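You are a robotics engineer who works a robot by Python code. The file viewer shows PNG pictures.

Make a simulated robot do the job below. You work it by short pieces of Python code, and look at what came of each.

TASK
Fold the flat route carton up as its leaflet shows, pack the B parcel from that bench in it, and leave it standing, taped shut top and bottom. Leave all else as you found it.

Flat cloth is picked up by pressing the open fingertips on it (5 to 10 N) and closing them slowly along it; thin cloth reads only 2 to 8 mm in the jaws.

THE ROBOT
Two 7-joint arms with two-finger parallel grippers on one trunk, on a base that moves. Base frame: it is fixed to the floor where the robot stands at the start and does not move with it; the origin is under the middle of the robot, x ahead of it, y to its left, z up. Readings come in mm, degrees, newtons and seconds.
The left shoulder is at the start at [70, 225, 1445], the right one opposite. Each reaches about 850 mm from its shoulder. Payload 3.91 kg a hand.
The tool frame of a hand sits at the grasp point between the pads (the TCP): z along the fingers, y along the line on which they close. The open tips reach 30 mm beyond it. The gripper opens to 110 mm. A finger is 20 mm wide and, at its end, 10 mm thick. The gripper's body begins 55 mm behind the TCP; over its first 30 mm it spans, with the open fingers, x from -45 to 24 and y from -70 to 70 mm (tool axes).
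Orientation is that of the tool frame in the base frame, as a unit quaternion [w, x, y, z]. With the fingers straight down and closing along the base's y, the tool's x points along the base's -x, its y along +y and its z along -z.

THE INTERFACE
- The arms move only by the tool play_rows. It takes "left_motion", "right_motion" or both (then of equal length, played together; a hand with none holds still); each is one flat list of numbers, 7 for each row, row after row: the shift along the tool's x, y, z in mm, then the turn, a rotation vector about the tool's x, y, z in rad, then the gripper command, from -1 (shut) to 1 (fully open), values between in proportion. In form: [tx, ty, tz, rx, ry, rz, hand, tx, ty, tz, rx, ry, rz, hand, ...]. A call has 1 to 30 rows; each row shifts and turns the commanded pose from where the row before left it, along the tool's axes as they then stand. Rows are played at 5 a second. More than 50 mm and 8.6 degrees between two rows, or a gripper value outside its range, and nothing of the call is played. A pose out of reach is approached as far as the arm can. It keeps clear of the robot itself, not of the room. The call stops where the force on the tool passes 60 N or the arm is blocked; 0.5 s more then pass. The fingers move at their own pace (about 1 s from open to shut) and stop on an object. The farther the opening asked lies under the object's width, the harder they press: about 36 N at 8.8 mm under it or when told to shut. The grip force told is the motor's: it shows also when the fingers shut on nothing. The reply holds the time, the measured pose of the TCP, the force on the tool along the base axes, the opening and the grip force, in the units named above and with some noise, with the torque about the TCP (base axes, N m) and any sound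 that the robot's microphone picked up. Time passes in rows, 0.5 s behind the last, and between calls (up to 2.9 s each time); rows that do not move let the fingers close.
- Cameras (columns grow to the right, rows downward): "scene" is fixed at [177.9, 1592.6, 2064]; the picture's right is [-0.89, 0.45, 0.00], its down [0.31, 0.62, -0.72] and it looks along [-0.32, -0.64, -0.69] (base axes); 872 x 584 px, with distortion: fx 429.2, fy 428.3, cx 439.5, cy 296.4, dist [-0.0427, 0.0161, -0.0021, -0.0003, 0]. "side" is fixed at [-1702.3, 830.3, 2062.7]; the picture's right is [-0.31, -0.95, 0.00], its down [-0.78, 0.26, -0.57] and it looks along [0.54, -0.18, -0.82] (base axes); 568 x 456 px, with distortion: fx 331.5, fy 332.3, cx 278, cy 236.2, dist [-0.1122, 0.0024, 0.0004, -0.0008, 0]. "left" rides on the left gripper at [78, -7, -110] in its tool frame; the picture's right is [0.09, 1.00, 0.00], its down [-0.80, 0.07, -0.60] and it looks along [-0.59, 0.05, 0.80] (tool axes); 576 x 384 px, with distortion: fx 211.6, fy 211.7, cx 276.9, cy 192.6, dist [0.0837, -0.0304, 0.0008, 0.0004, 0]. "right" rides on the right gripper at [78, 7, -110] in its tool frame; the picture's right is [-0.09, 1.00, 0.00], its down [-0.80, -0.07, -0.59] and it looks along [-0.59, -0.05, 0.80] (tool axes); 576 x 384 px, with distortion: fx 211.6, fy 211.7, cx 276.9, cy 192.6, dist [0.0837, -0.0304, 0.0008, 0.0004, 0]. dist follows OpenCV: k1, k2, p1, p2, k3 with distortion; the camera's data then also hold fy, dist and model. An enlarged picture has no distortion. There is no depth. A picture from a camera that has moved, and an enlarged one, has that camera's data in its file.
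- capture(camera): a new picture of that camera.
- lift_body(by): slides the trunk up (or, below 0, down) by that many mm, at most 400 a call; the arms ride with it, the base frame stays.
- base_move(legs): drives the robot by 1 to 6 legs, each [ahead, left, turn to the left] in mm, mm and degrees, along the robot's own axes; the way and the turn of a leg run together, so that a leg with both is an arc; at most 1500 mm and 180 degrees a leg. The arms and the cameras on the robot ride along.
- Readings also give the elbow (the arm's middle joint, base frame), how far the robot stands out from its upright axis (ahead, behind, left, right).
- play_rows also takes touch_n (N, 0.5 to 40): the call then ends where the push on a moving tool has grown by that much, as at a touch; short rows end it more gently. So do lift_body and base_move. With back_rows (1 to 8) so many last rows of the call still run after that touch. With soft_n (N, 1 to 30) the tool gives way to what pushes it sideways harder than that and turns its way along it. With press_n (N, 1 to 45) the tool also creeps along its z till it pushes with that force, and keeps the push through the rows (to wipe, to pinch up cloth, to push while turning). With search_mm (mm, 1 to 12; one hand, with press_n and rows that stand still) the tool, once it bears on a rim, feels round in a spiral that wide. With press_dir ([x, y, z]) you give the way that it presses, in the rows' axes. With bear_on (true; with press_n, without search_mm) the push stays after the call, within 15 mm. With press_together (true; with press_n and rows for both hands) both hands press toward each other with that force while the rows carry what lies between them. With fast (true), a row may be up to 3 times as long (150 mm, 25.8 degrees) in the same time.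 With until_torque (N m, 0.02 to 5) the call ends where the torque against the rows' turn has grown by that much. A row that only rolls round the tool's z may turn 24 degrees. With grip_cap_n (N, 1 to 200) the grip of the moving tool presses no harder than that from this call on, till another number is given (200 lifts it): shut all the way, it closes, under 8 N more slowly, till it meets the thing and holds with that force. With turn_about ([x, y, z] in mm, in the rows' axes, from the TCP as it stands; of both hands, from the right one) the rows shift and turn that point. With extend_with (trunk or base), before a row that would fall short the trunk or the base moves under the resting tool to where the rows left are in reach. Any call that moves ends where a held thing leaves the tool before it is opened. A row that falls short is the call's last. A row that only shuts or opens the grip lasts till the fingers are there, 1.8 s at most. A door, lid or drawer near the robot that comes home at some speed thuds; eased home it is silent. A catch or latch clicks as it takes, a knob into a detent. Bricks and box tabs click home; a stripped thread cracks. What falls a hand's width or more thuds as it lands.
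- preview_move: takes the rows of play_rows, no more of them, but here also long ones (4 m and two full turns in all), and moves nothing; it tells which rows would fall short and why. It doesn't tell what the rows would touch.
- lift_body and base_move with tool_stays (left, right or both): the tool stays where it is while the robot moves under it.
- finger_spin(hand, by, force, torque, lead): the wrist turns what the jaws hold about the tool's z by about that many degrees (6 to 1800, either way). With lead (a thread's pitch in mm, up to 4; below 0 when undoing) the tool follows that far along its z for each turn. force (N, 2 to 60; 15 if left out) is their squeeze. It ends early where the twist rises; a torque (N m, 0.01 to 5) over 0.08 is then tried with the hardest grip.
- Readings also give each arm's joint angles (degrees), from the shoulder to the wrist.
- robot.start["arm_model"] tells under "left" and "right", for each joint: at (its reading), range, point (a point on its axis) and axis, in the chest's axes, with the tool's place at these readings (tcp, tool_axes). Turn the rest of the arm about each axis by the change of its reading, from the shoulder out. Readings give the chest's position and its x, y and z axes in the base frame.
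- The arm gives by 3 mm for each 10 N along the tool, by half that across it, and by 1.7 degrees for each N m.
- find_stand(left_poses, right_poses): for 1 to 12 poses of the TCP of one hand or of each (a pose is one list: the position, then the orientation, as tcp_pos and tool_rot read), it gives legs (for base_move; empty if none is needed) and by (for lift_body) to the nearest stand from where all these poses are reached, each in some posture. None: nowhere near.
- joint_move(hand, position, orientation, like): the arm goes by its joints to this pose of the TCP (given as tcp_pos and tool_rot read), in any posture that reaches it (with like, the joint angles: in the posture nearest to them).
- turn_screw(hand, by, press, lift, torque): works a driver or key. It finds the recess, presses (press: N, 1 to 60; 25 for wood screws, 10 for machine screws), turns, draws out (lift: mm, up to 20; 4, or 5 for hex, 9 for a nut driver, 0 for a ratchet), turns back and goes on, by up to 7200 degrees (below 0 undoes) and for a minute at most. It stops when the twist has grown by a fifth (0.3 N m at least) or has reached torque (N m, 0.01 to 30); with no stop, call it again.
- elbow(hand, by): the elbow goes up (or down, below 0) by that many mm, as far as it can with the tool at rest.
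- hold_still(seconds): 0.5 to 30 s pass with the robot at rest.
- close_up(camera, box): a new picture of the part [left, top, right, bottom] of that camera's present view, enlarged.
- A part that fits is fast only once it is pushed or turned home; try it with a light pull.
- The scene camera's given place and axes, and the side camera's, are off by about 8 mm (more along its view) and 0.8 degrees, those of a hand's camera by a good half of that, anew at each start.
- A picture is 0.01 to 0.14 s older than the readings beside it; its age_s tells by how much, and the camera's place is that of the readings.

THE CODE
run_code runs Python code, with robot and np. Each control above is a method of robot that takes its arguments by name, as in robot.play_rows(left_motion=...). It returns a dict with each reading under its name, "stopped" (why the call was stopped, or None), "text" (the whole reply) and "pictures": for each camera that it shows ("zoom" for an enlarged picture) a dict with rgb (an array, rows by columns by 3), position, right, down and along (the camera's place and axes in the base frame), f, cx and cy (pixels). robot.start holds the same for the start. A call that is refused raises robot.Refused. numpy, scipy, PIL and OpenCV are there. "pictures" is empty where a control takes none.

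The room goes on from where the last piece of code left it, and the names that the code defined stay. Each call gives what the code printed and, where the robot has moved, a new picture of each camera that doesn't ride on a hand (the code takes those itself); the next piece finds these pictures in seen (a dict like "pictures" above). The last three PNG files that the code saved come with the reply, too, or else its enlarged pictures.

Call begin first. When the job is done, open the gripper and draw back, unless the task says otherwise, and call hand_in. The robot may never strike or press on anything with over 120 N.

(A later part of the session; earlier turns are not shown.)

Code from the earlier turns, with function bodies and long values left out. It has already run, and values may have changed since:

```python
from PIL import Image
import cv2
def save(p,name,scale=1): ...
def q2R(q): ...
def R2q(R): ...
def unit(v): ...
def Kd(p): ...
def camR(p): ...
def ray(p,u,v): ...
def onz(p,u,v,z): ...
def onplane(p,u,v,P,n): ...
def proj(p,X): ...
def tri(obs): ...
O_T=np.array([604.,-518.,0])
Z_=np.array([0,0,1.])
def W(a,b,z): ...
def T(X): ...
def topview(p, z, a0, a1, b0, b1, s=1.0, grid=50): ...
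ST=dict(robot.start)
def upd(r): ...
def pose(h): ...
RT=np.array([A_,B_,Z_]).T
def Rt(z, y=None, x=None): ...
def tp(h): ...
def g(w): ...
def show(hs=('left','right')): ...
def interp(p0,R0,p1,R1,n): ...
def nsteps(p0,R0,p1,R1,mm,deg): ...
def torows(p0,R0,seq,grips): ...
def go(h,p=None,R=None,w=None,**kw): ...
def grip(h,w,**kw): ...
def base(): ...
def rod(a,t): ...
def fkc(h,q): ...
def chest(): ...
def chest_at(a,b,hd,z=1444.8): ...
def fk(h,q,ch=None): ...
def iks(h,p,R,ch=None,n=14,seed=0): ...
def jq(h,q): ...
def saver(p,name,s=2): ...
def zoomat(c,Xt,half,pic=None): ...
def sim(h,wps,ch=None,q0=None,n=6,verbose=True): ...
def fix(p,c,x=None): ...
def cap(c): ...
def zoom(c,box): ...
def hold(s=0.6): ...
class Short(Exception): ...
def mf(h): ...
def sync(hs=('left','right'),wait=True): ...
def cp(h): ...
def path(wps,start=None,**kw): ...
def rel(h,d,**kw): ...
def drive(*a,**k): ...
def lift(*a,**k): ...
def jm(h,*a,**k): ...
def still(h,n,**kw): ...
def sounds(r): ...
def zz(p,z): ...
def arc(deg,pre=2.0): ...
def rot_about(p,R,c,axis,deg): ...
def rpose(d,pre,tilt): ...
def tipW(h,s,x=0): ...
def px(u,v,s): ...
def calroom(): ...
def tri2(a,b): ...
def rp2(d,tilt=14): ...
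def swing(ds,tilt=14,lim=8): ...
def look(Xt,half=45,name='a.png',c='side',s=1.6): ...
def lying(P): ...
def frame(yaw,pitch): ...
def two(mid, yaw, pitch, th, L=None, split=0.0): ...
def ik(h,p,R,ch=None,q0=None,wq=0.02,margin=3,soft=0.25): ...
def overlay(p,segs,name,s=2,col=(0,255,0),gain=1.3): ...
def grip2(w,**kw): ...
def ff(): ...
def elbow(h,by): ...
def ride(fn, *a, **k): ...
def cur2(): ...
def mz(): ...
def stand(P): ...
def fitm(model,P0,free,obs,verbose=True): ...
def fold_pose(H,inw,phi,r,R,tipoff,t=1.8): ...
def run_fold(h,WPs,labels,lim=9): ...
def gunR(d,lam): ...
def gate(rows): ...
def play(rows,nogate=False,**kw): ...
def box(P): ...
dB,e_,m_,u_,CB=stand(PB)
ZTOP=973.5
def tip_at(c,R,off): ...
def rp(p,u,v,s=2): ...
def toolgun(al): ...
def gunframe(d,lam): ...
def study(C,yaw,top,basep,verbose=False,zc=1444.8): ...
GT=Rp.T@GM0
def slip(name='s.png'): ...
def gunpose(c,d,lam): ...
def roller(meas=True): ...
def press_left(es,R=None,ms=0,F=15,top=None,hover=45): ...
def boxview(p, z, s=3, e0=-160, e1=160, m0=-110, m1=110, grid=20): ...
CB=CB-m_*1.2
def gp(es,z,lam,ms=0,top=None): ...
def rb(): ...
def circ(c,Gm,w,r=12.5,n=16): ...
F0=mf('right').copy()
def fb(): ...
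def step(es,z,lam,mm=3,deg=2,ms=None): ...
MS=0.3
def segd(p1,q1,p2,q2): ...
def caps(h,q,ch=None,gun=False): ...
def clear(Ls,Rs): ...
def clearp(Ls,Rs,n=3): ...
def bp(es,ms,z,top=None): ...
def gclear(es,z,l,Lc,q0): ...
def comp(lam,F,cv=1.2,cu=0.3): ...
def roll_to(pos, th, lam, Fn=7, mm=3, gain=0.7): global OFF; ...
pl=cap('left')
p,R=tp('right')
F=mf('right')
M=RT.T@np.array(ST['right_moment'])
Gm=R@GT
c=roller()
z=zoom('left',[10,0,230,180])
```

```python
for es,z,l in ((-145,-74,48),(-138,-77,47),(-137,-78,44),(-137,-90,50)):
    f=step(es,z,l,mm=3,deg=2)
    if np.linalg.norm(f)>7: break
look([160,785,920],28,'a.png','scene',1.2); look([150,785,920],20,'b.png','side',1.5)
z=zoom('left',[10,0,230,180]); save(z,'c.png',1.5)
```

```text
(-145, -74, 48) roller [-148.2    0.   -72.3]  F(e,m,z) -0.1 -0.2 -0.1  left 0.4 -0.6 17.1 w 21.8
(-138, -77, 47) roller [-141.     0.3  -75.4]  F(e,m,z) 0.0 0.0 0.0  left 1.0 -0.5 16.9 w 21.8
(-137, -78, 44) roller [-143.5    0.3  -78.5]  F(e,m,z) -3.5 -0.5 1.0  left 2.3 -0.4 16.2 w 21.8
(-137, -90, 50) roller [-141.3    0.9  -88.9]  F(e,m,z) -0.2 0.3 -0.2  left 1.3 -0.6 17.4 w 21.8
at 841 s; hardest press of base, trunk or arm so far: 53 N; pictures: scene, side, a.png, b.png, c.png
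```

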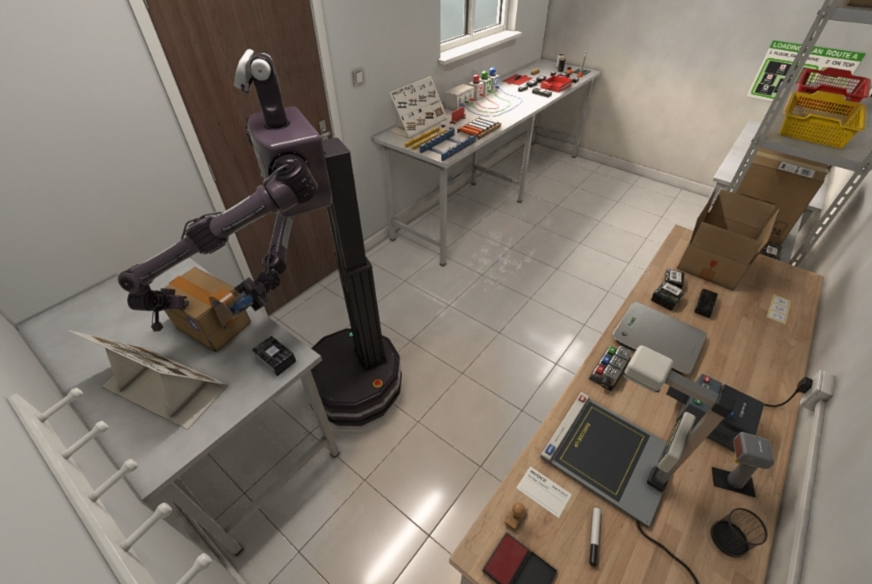

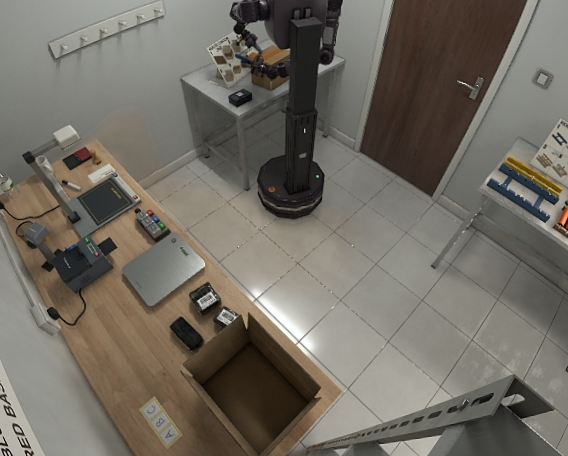

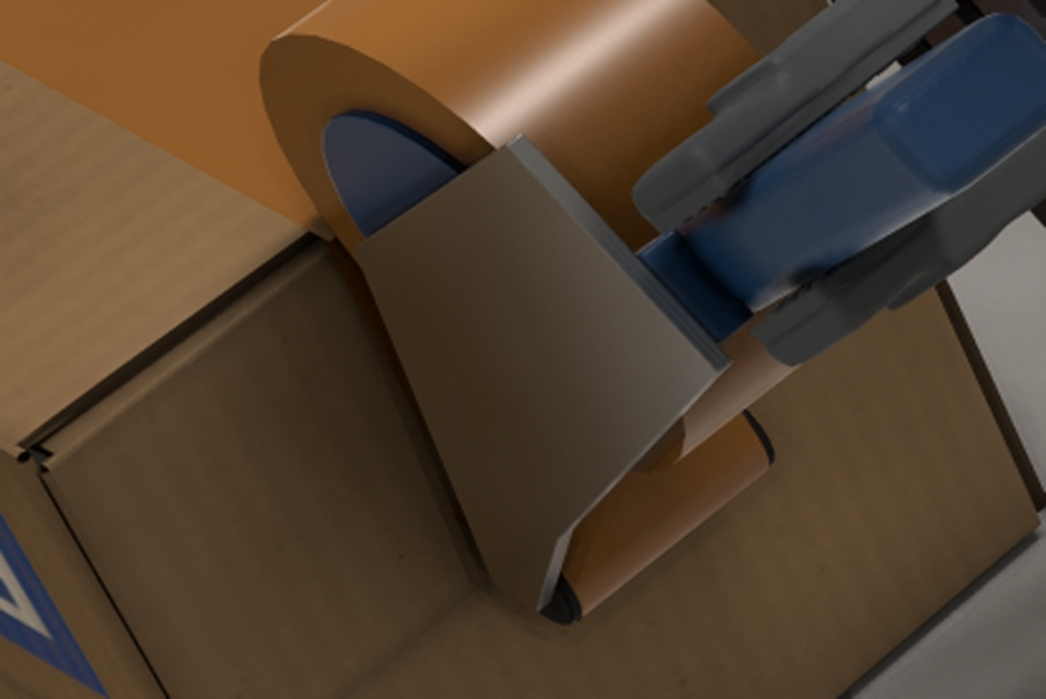

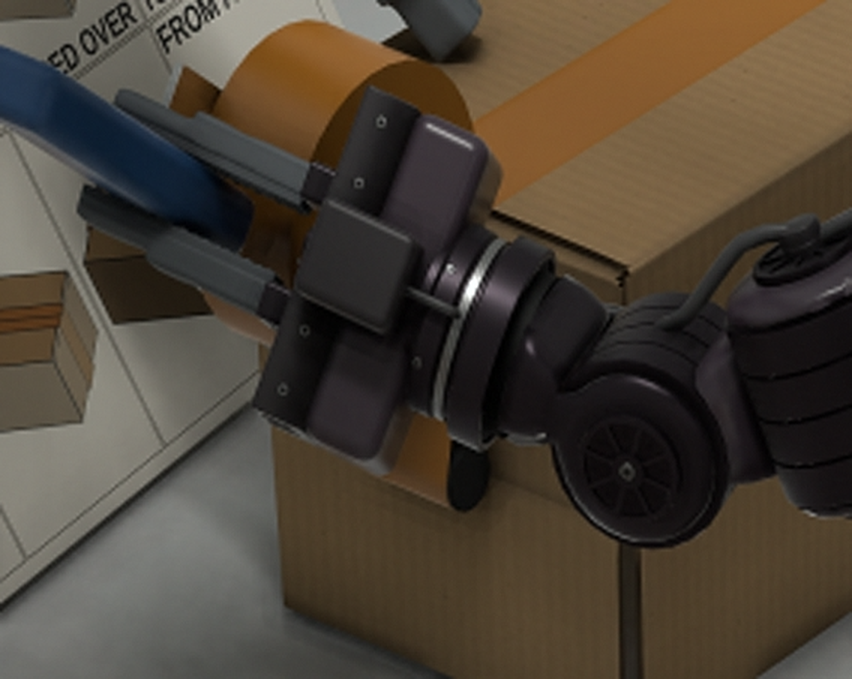

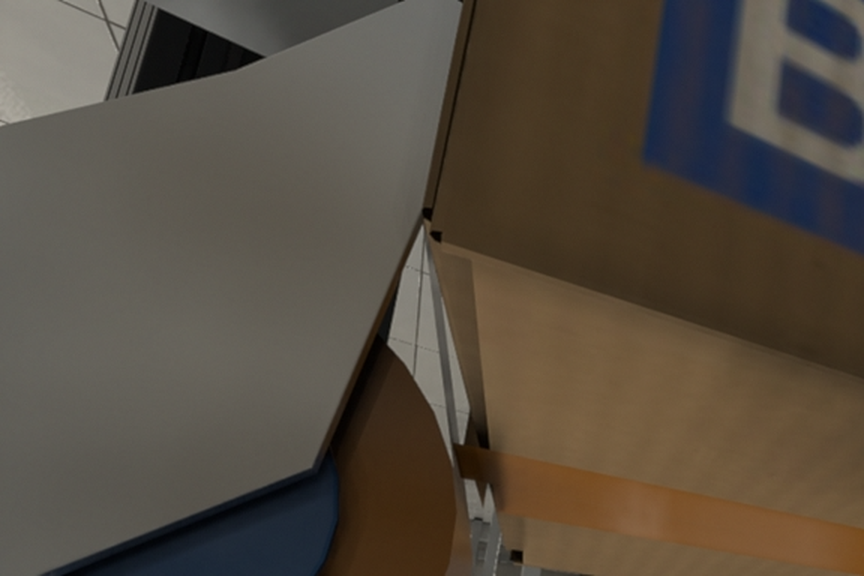

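```python
for es,z,l in ((-152,-88,48),(-168,-84,42)):
    f=step(es,z,l,mm=4,deg=2)
    if np.linalg.norm(f)>7: break
look([160,785,920],28,'a.png','scene',1.2); look([150,785,920],20,'b.png','side',1.5)
z=zoom('left',[0,0,230,180]); save(z,'c.png',1.5)
```

```text
(-152, -88, 48) roller [-155.7   -0.3  -87.4]  F(e,m,z) -0.5 -0.0 0.1  left 0.9 -0.5 17.1 w 21.8
(-168, -84, 42) roller [-170.8   -0.4  -81.5]  F(e,m,z) -0.1 -0.2 -0.1  left 0.9 -0.3 17.3 w 21.8
at 845 s; hardest press of base, trunk or arm so far: 53 N; pictures: scene, side, a.png, b.png, c.png
```

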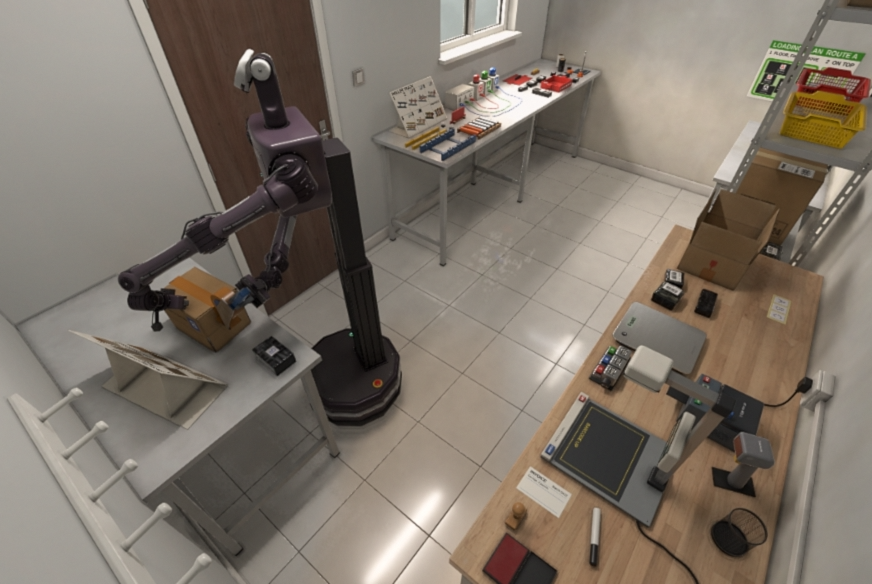

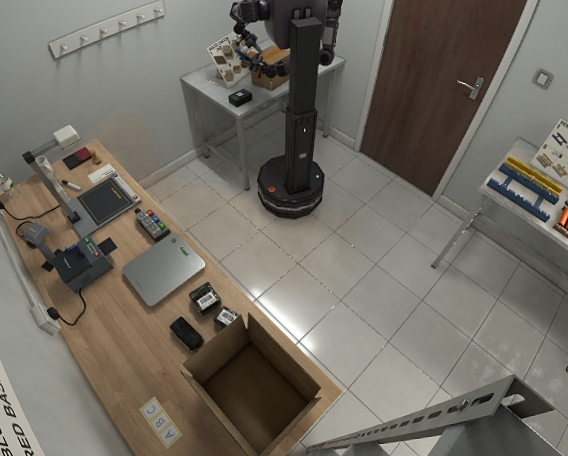

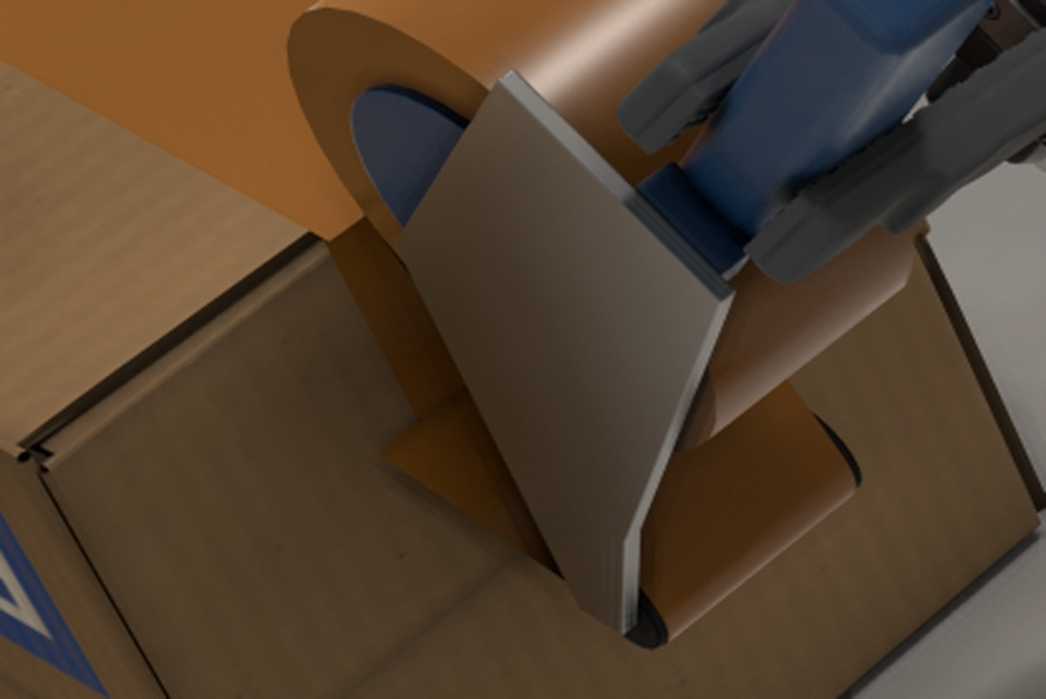

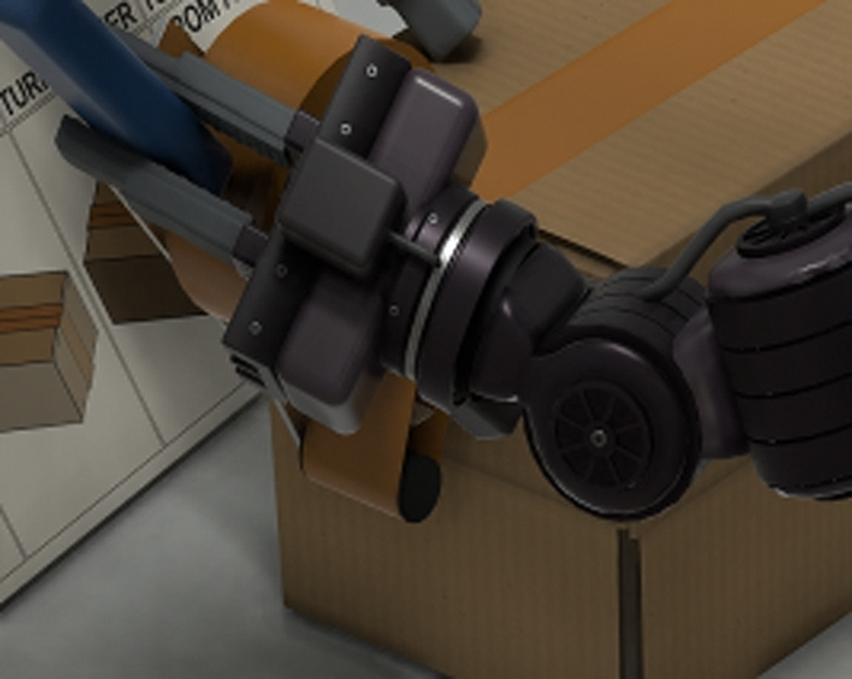

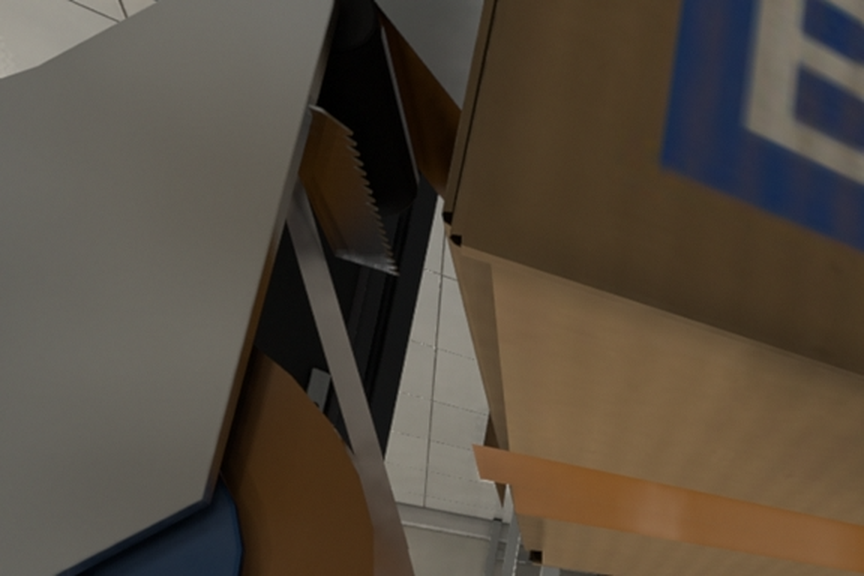

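```python
def sideview(p,ms,s=5,e0=-260,e1=-100,z0=-120,z1=60,grid=10,top=None):
    ee=np.arange(e0,e1,1/s); zs=np.arange(z1,z0,-1/s); Eg,Zg=np.meshgrid(ee,zs)
    Xt=zz(CB,top or ZTOP)+m_*ms+Eg.reshape(-1,1)*e_+Zg.reshape(-1,1)*Z_; X=O_T+Xt@RT.T
    Xc=(X-p['position'])@camR(p); uv=proj(p,X); uv[(Xc[:,2]<1)|(np.hypot(Xc[:,0],Xc[:,1])>1.8*Xc[:,2])]=-10
    im=cv2.remap(np.asarray(p['rgb']).astype(np.uint8),uv[:,0].reshape(Eg.shape).astype(np.float32),uv[:,1].reshape(Eg.shape).astype(np.float32),cv2.INTER_CUBIC)
    im=np.clip(255*(im/255.)**0.6,0,255).astype(np.uint8); ov=im.copy()
    for x in range(int(np.ceil(e0/grid))*grid,e1,grid): cv2.line(ov,(int((x-e0)*s),0),(int((x-e0)*s),im.shape[0]),(0,255,255),1)
    for y in range(int(np.ceil(z0/grid))*grid,z1,grid): cv2.line(ov,(0,int((z1-y)*s)),(im.shape[1],int((z1-y)*s)),(0,255,255),1)
    im=cv2.addWeighted(ov,0.2,im,0.8,0)
    for x in range(int(np.ceil(e0/grid))*grid,e1,grid*2): cv2.putText(im,str(x),(int((x-e0)*s)+2,12),0,0.4,(255,255,0),1)
    for y in range(int(np.ceil(z0/grid))*grid,z1,grid*2): cv2.putText(im,str(y),(2,int((z1-y)*s)-2),0,0.4,(255,255,0),1)
    return im
pl=cap('left'); save(pl,'a.png',1.6)
im=sideview(pl,25); r_=rb(); cv2.circle(im,(int((r_[0]+260)*5),int((60-r_[2])*5)),int(12.5*5),(255,0,0),1); Image.fromarray(im).save('b.png'); print(r_)
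```

```text
[-170.8   -0.4  -81.5]
at 845 s; hardest press of base, trunk or arm so far: 53 N; pictures: a.png, b.png
```

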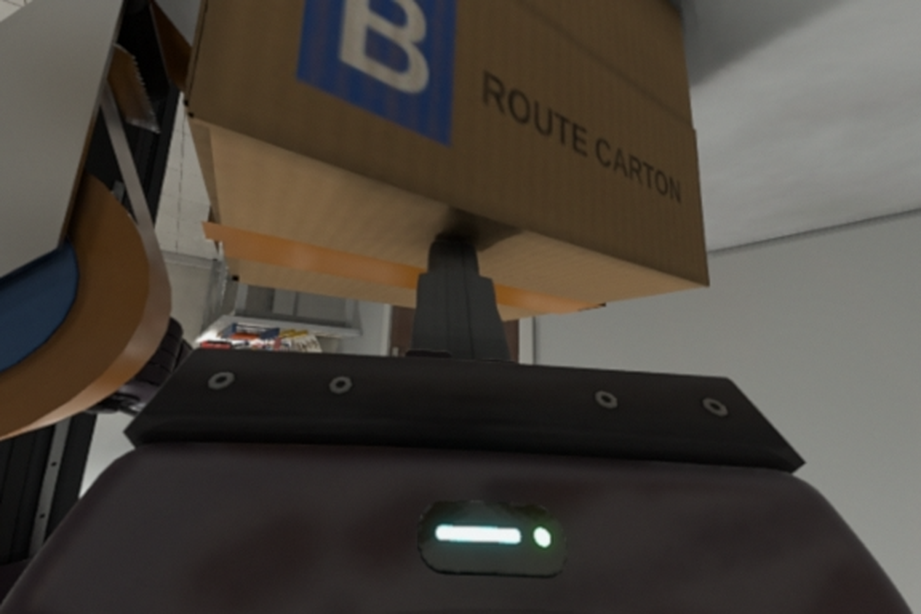

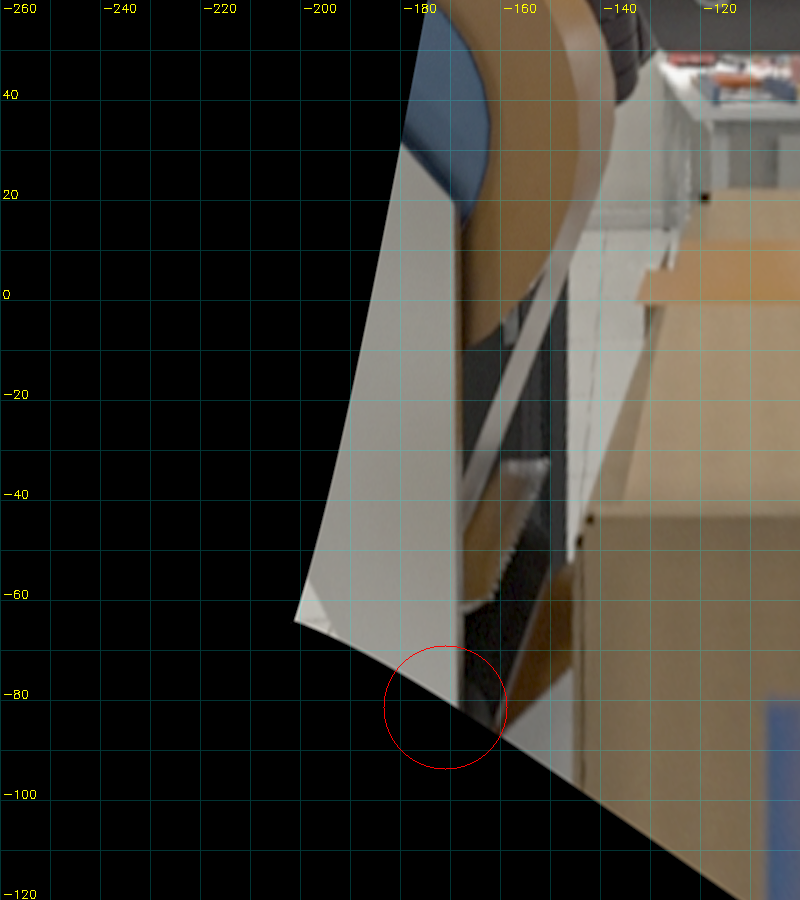

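```python
for es,z,l in ((-142,-75,50),(-131,-73,49),(-130,-73,46),(-130,-73,43.5),(-130,-78,45)):
    f=step(es,z,l,mm=3,deg=2)
    if np.linalg.norm(f)>11: break
z=zoom('left',[10,0,230,180]); save(z,'c.png',1.5)
step(-155,-74,45,mm=4)
look([160,785,920],28,'a.png','scene',1.2)
```

```text
(-142, -75, 50) roller [-145.1    0.4  -74.1]  F(e,m,z) -0.0 -0.2 -0.1  left 0.6 0.1 17.0 w 21.8
(-131, -73, 49) roller [-138.7    0.7  -71.8]  F(e,m,z) -4.4 -0.0 0.0  left 2.2 -0.1 16.2 w 21.8
(-130, -73, 46) roller [-139.3   -0.4  -74.1]  F(e,m,z) -6.2 -0.6 1.2  left 2.5 0.2 16.1 w 21.8
(-130, -73, 43.5) roller [-143.8   -0.   -72. ]  F(e,m,z) -9.5 -3.0 3.3  left 4.3 1.4 15.2 w 21.8
(-130, -78, 45) roller [-141.     1.3  -74.6]  F(e,m,z) -10.0 -2.2 6.8  left 3.9 1.9 14.9 w 21.8
(-155, -74, 45) roller [-158.5   -0.7  -73.1]  F(e,m,z) -0.0 -0.0 0.4  left 1.2 -0.2 16.5 w 21.8
at 855 s; hardest press of base, trunk or arm so far: 53 N; pictures: scene, side, c.png, a.png
```

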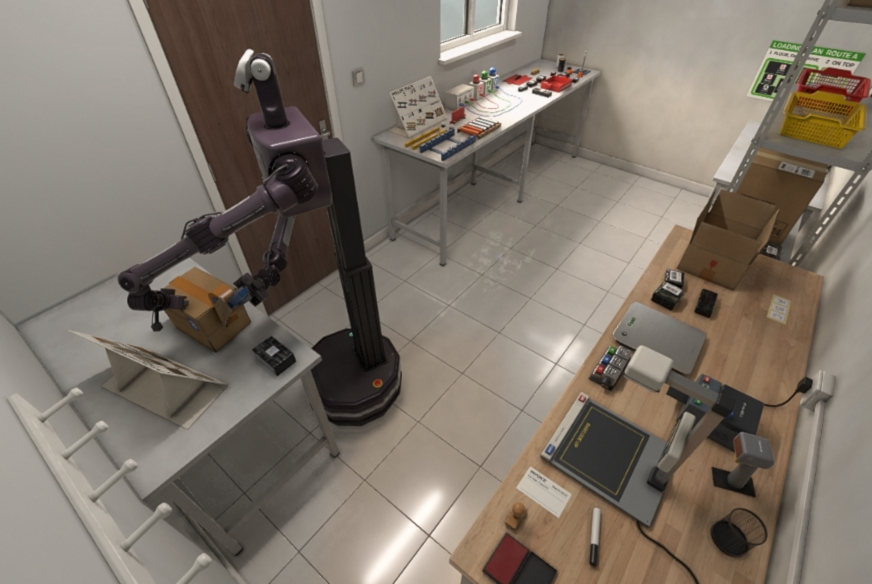

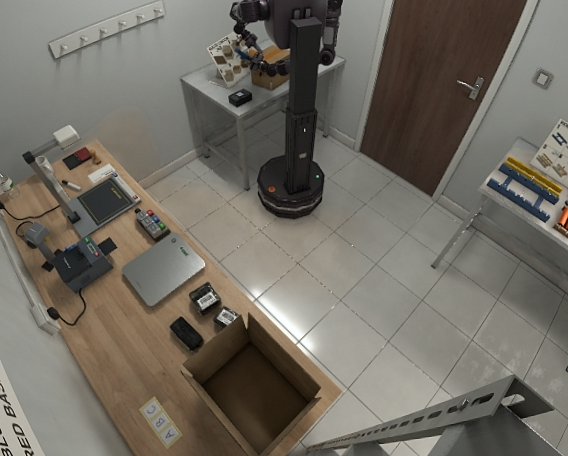

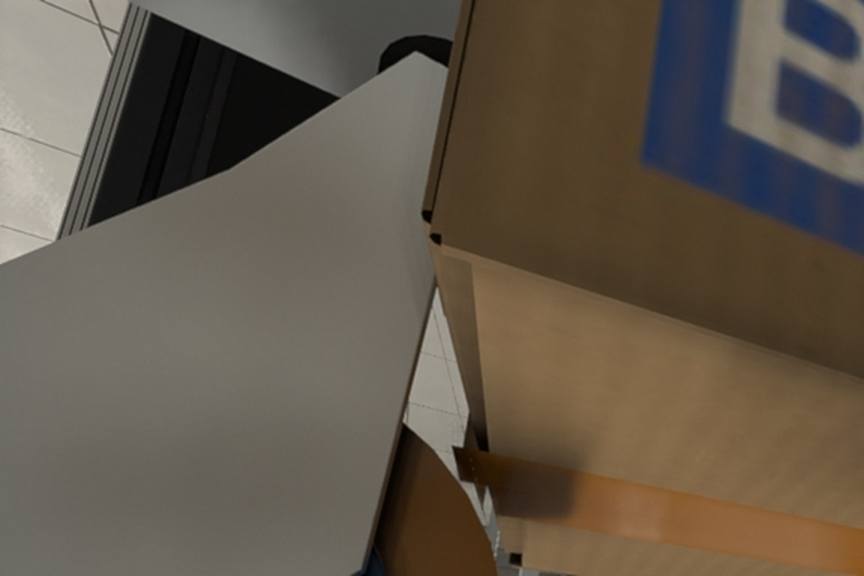

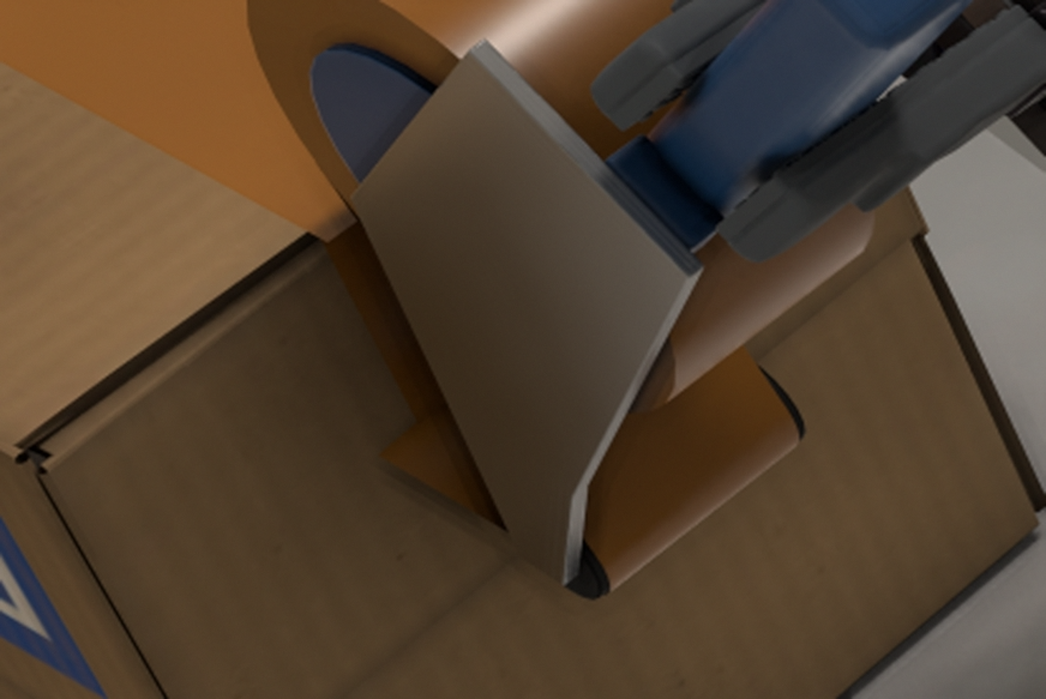

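```python
q0=np.array(ST['right_joint angles'],float); Lc=caps('left',np.array(ST['left_joint angles'],float))
for k in ((-180,-65,35),(-185,-62,25),(-190,-60,15),(-195,-58,8)): print(k,gclear(*k,Lc,q0))
for es,z,l in ((-178,-68,38),(-184,-64,28),(-190,-60,18)):
    f=step(es,z,l,mm=6,deg=3)
    if np.linalg.norm(f)>4: break
z=zoom('left',[0,0,230,180]); save(z,'c.png',1.5)
look([160,800,930],35,'a.png','scene',1.2)
```

```text
(-180, -65, 35) (np.float64(58.08869649148042), 'body', 'roll')
(-185, -62, 25) (np.float64(48.77969658853236), 'body', 'roll')
(-190, -60, 15) (np.float64(42.156931005496304), 'body', 'roll')
(-195, -58, 8) (np.float64(39.598435579222325), 'body', 'roll')
(-178, -68, 38) roller [-179.9    1.3  -67.5]  F(e,m,z) 0.1 0.2 -0.1  left 1.3 0.1 16.8 w 21.8
(-184, -64, 28) roller [-187.7    0.1  -62.5]  F(e,m,z) 0.1 0.1 0.0  left 1.1 0.8 17.0 w 21.8
(-190, -60, 18) roller [-193.8   -0.2  -59.9]  F(e,m,z) -0.1 -0.3 -0.2  left 1.2 0.1 17.0 w 21.8
at 861 s; hardest press of base, trunk or arm so far: 53 N; pictures: scene, side, c.png, a.png
```

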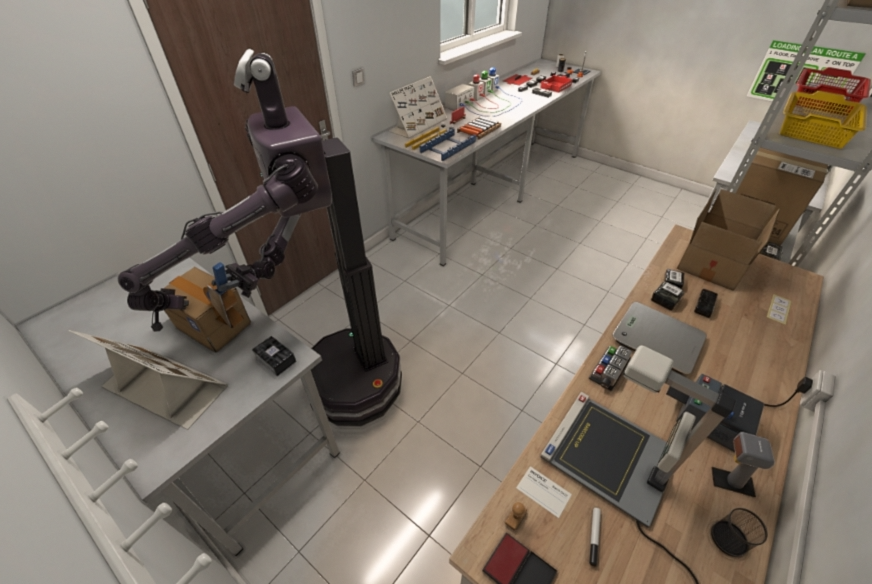

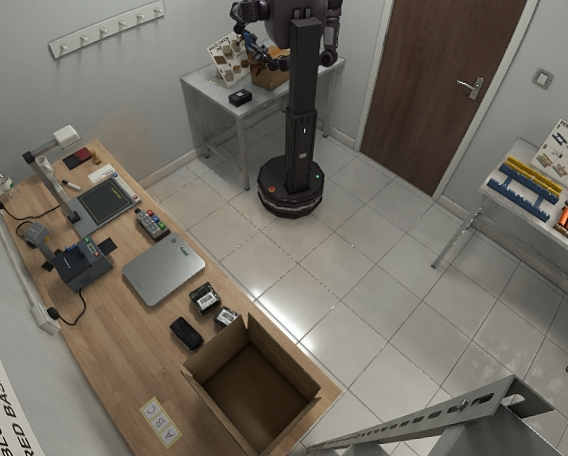

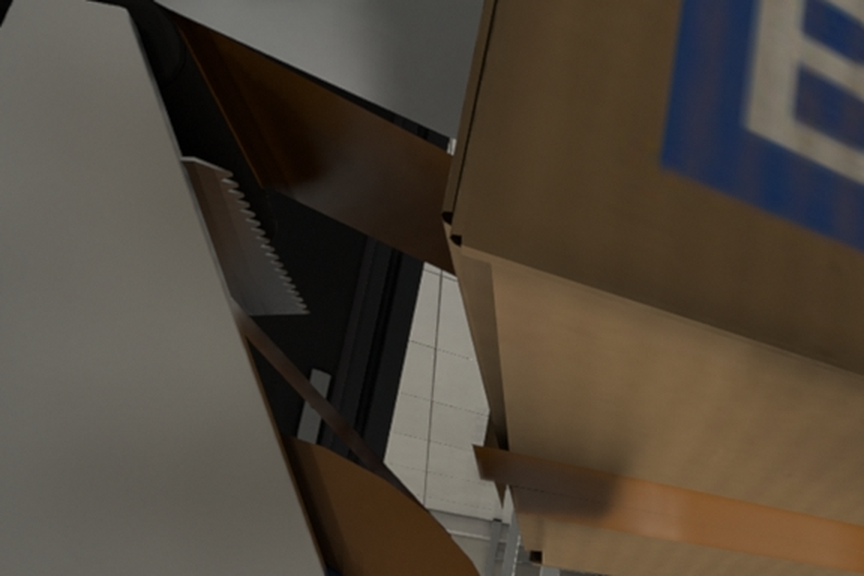

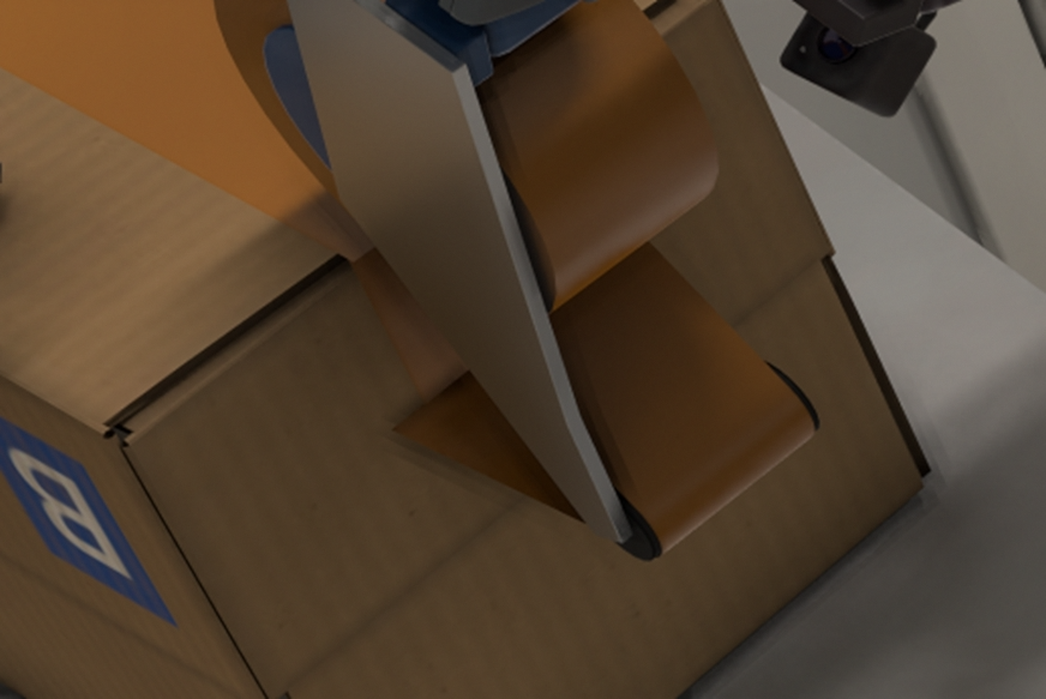

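```python
for k in ((-195,-50,8),(-195,-35,-3),(-195,-20,-13),(-192,-12,-22),(-170,-55,70),(-160,-50,90),(-160,-50,105)):
    q,er=ik('right',*gp(*k,MS),None,q0,wq=0.05); print(k,gclear(*k,Lc,q0),q.round(),round(er,1))
```

```text
(-195, -50, 8) (np.float64(36.24952909231905), 'fore', 'handle') [-15.   1. -43.  88.   5.  39. -18.] 0.0
(-195, -35, -3) (np.float64(31.659199238656285), 'body', 'roll') [-17.   1. -39.  92.   5.  38.  -6.] 0.0
(-195, -20, -13) (np.float64(29.882220155991547), 'body', 'roll') [-18.   1. -36.  94.   7.  37.   5.] 0.0
(-192, -12, -22) (np.float64(32.03523451027945), 'body', 'roll') [-19.   1. -33.  94.   8.  36.  16.] 0.0
(-170, -55, 70) (np.float64(100.96639974258426), 'body', 'roll') [ -1.  -2. -68.  66.  16.  30. -67.] 0.1
(-160, -50, 90) (np.float64(116.50931880529518), 'body', 'plate') [  3.  -6. -73.  54.  20.  28. -80.] 0.2
(-160, -50, 105) (np.float64(116.3761700765773), 'body', 'plate') [  4. -12. -72.  41.  20.  29. -92.] 0.4
at 861 s; hardest press of base, trunk or arm so far: 53 N; pictures: none, as the robot has not moved
```

```python
for es,z,l in ((-194,-45,7),(-193,-28,-3),(-190,-12,-13),(-186,2,-22)):
    f=step(es,z,l,mm=6,deg=3)
    if np.linalg.norm(f)>4: break
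z=zoom('left',[0,0,230,180]); save(z,'c.png',1.5)
look([160,800,950],35,'a.png','scene',1.2); look([150,800,950],30,'b.png','side',1.5)
```

```text
(-194, -45, 7) roller [-197.4    0.5  -43.2]  F(e,m,z) 0.0 0.0 -0.2  left 0.7 0.0 16.4 w 21.8
(-193, -28, -3) roller [-194.6    1.9  -28.1]  F(e,m,z) -0.3 -0.0 -0.4  left 0.9 0.0 17.0 w 21.8
(-190, -12, -13) roller [-192.8   -0.4  -10.1]  F(e,m,z) -0.3 0.1 -0.3  left 1.1 -0.2 17.2 w 21.8
(-186, 2, -22) roller [-188.2    0.6    2.9]  F(e,m,z) -0.2 -0.4 -0.8  left 0.5 -0.3 17.3 w 21.8
at 870 s; hardest press of base, trunk or arm so far: 53 N; pictures: scene, side, c.png, a.png, b.png
```

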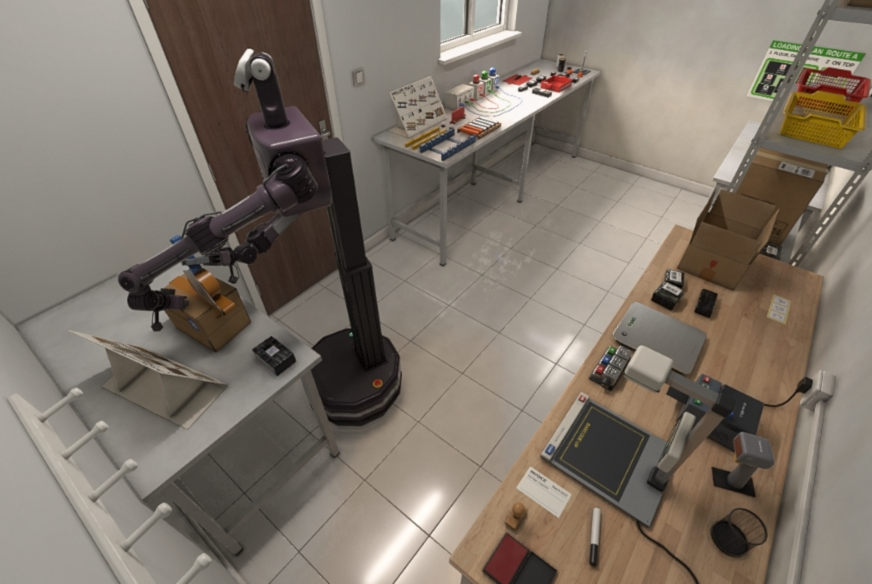

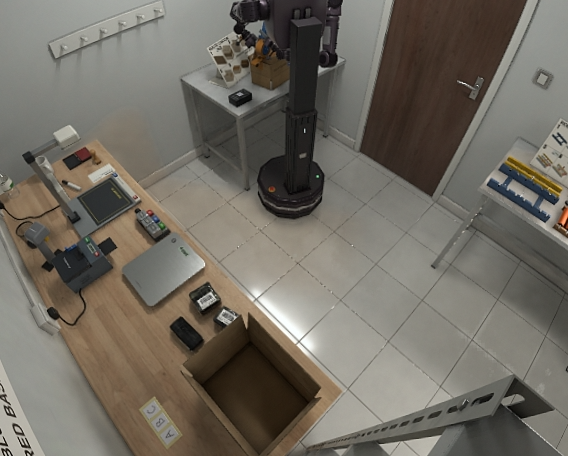

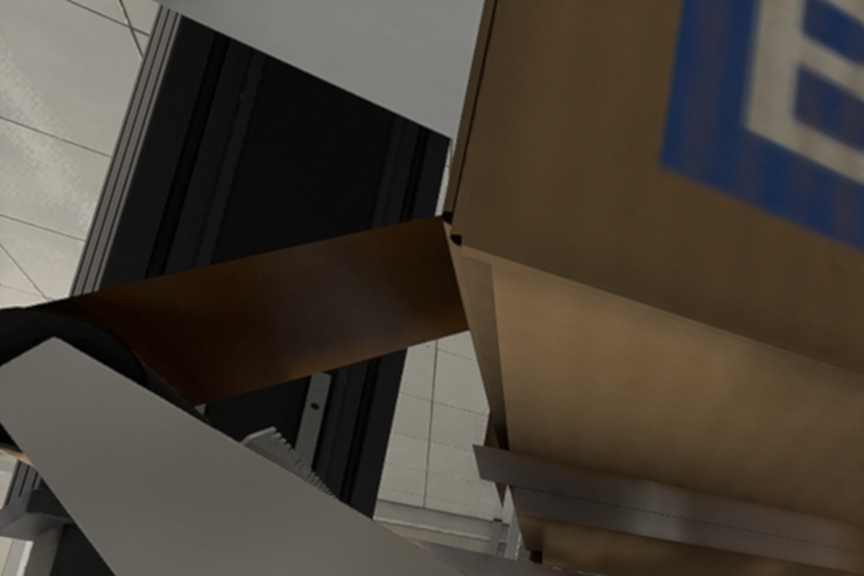

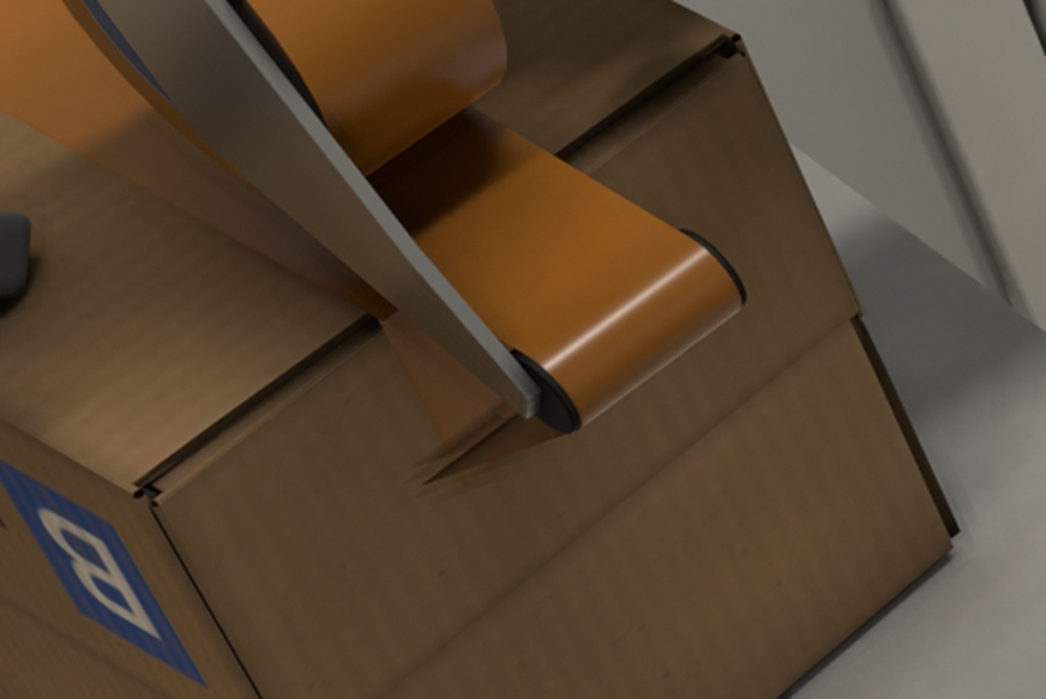

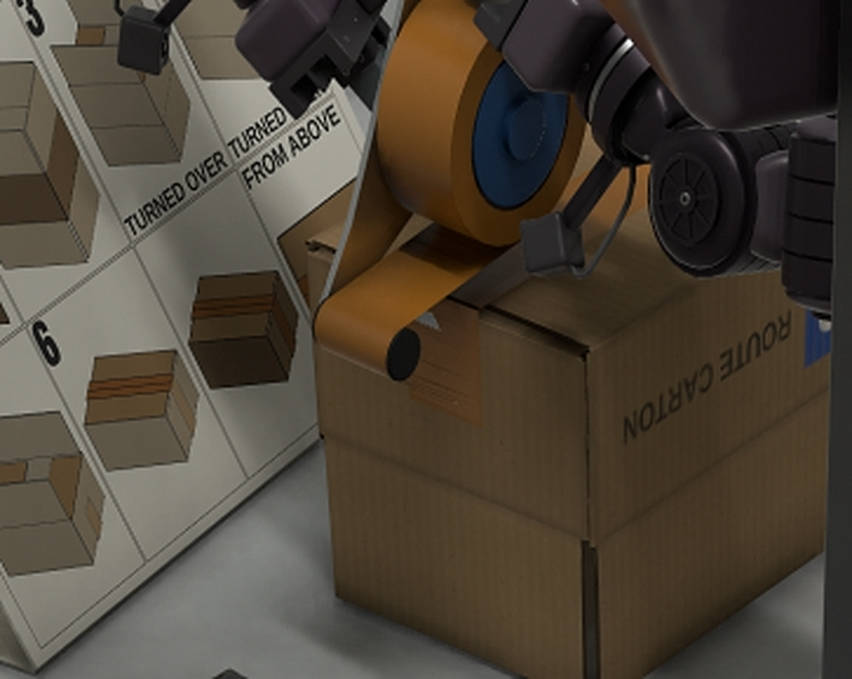

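```python
for es,z,l in ((-190,-15,-5),(-185,-35,18),(-160,-42,42),(-141,-42,48)):
    go('right',*gp(es,z,l,MS),mm=10,deg=4)
def contact():
    p,R=tp('right'); F=mf('right'); M=RT.T@np.array(ST['right_moment']); Gm=R@GT; c=roller()
    Mg=np.cross((c+Gm@np.array([-118,40,-2.])-p)/1000,[0,0,-4.1]); Fc=F-F0; Mr=M-Mg+np.cross((p-c)/1000,Fc)
    fe,fz=Fc@e_,Fc[2]; s1=np.cross(e_,Z_)@m_; u=Gm[:,0]
    return 'h %.0f  m %.0f lam %.1f'%(((Mr@m_)*1000-13*fz*s1)/(-s1*fe),-Mr[2]*1000/fe,np.degrees(np.arctan2(u@e_,-u[2])))
for es,z,l in ((-131,-41,48),(-130,-41,44),(-130,-41,40),(-130.5,-41,36),(-131.5,-41,32),(-133,-41,28)):
    f=step(es,z,l,mm=4,deg=2); print('     ',contact())
    if np.linalg.norm(f)>10: break
z=zoom('left',[10,0,230,180]); save(z,'c.png',1.5)
look([160,790,940],28,'a.png','scene',1.2); look([150,790,940],20,'b.png','side',1.5)
```

```text
(-131, -41, 48) roller [-139.5   -0.8  -43. ]  F(e,m,z) -3.7 -0.3 -0.2  left 2.2 -0.4 16.8 w 21.8
      h -6  m 17 lam 46.6
  >> heard: snap
(-130, -41, 44) roller [-138.4   -0.8  -42.2]  F(e,m,z) -4.2 -0.6 -0.5  left 2.0 -0.1 16.6 w 21.8
      h 2  m 48 lam 42.7
(-130, -41, 40) roller [-139.5   -1.7  -40.4]  F(e,m,z) -6.1 0.1 0.6  left 2.7 0.5 16.8 w 21.9
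      h 23  m 21 lam 38.3
(-130.5, -41, 36) roller [-142.1    0.   -41.9]  F(e,m,z) -5.3 -1.9 0.7  left 2.7 0.1 16.4 w 21.9
      h 15  m 35 lam 34.5
(-131.5, -41, 32) roller [-142.4   -1.3  -42.1]  F(e,m,z) -5.2 -0.9 1.3  left 2.0 0.8 16.4 w 21.9
      h 10  m 27 lam 30.4
(-133, -41, 28) roller [-144.1    0.4  -41.5]  F(e,m,z) -4.2 -0.7 0.7  left 2.3 0.3 16.4 w 21.9
      h 2  m 33 lam 26.3
at 886 s; hardest press of base, trunk or arm so far: 53 N; pictures: scene, side, c.png, a.png, b.png
```

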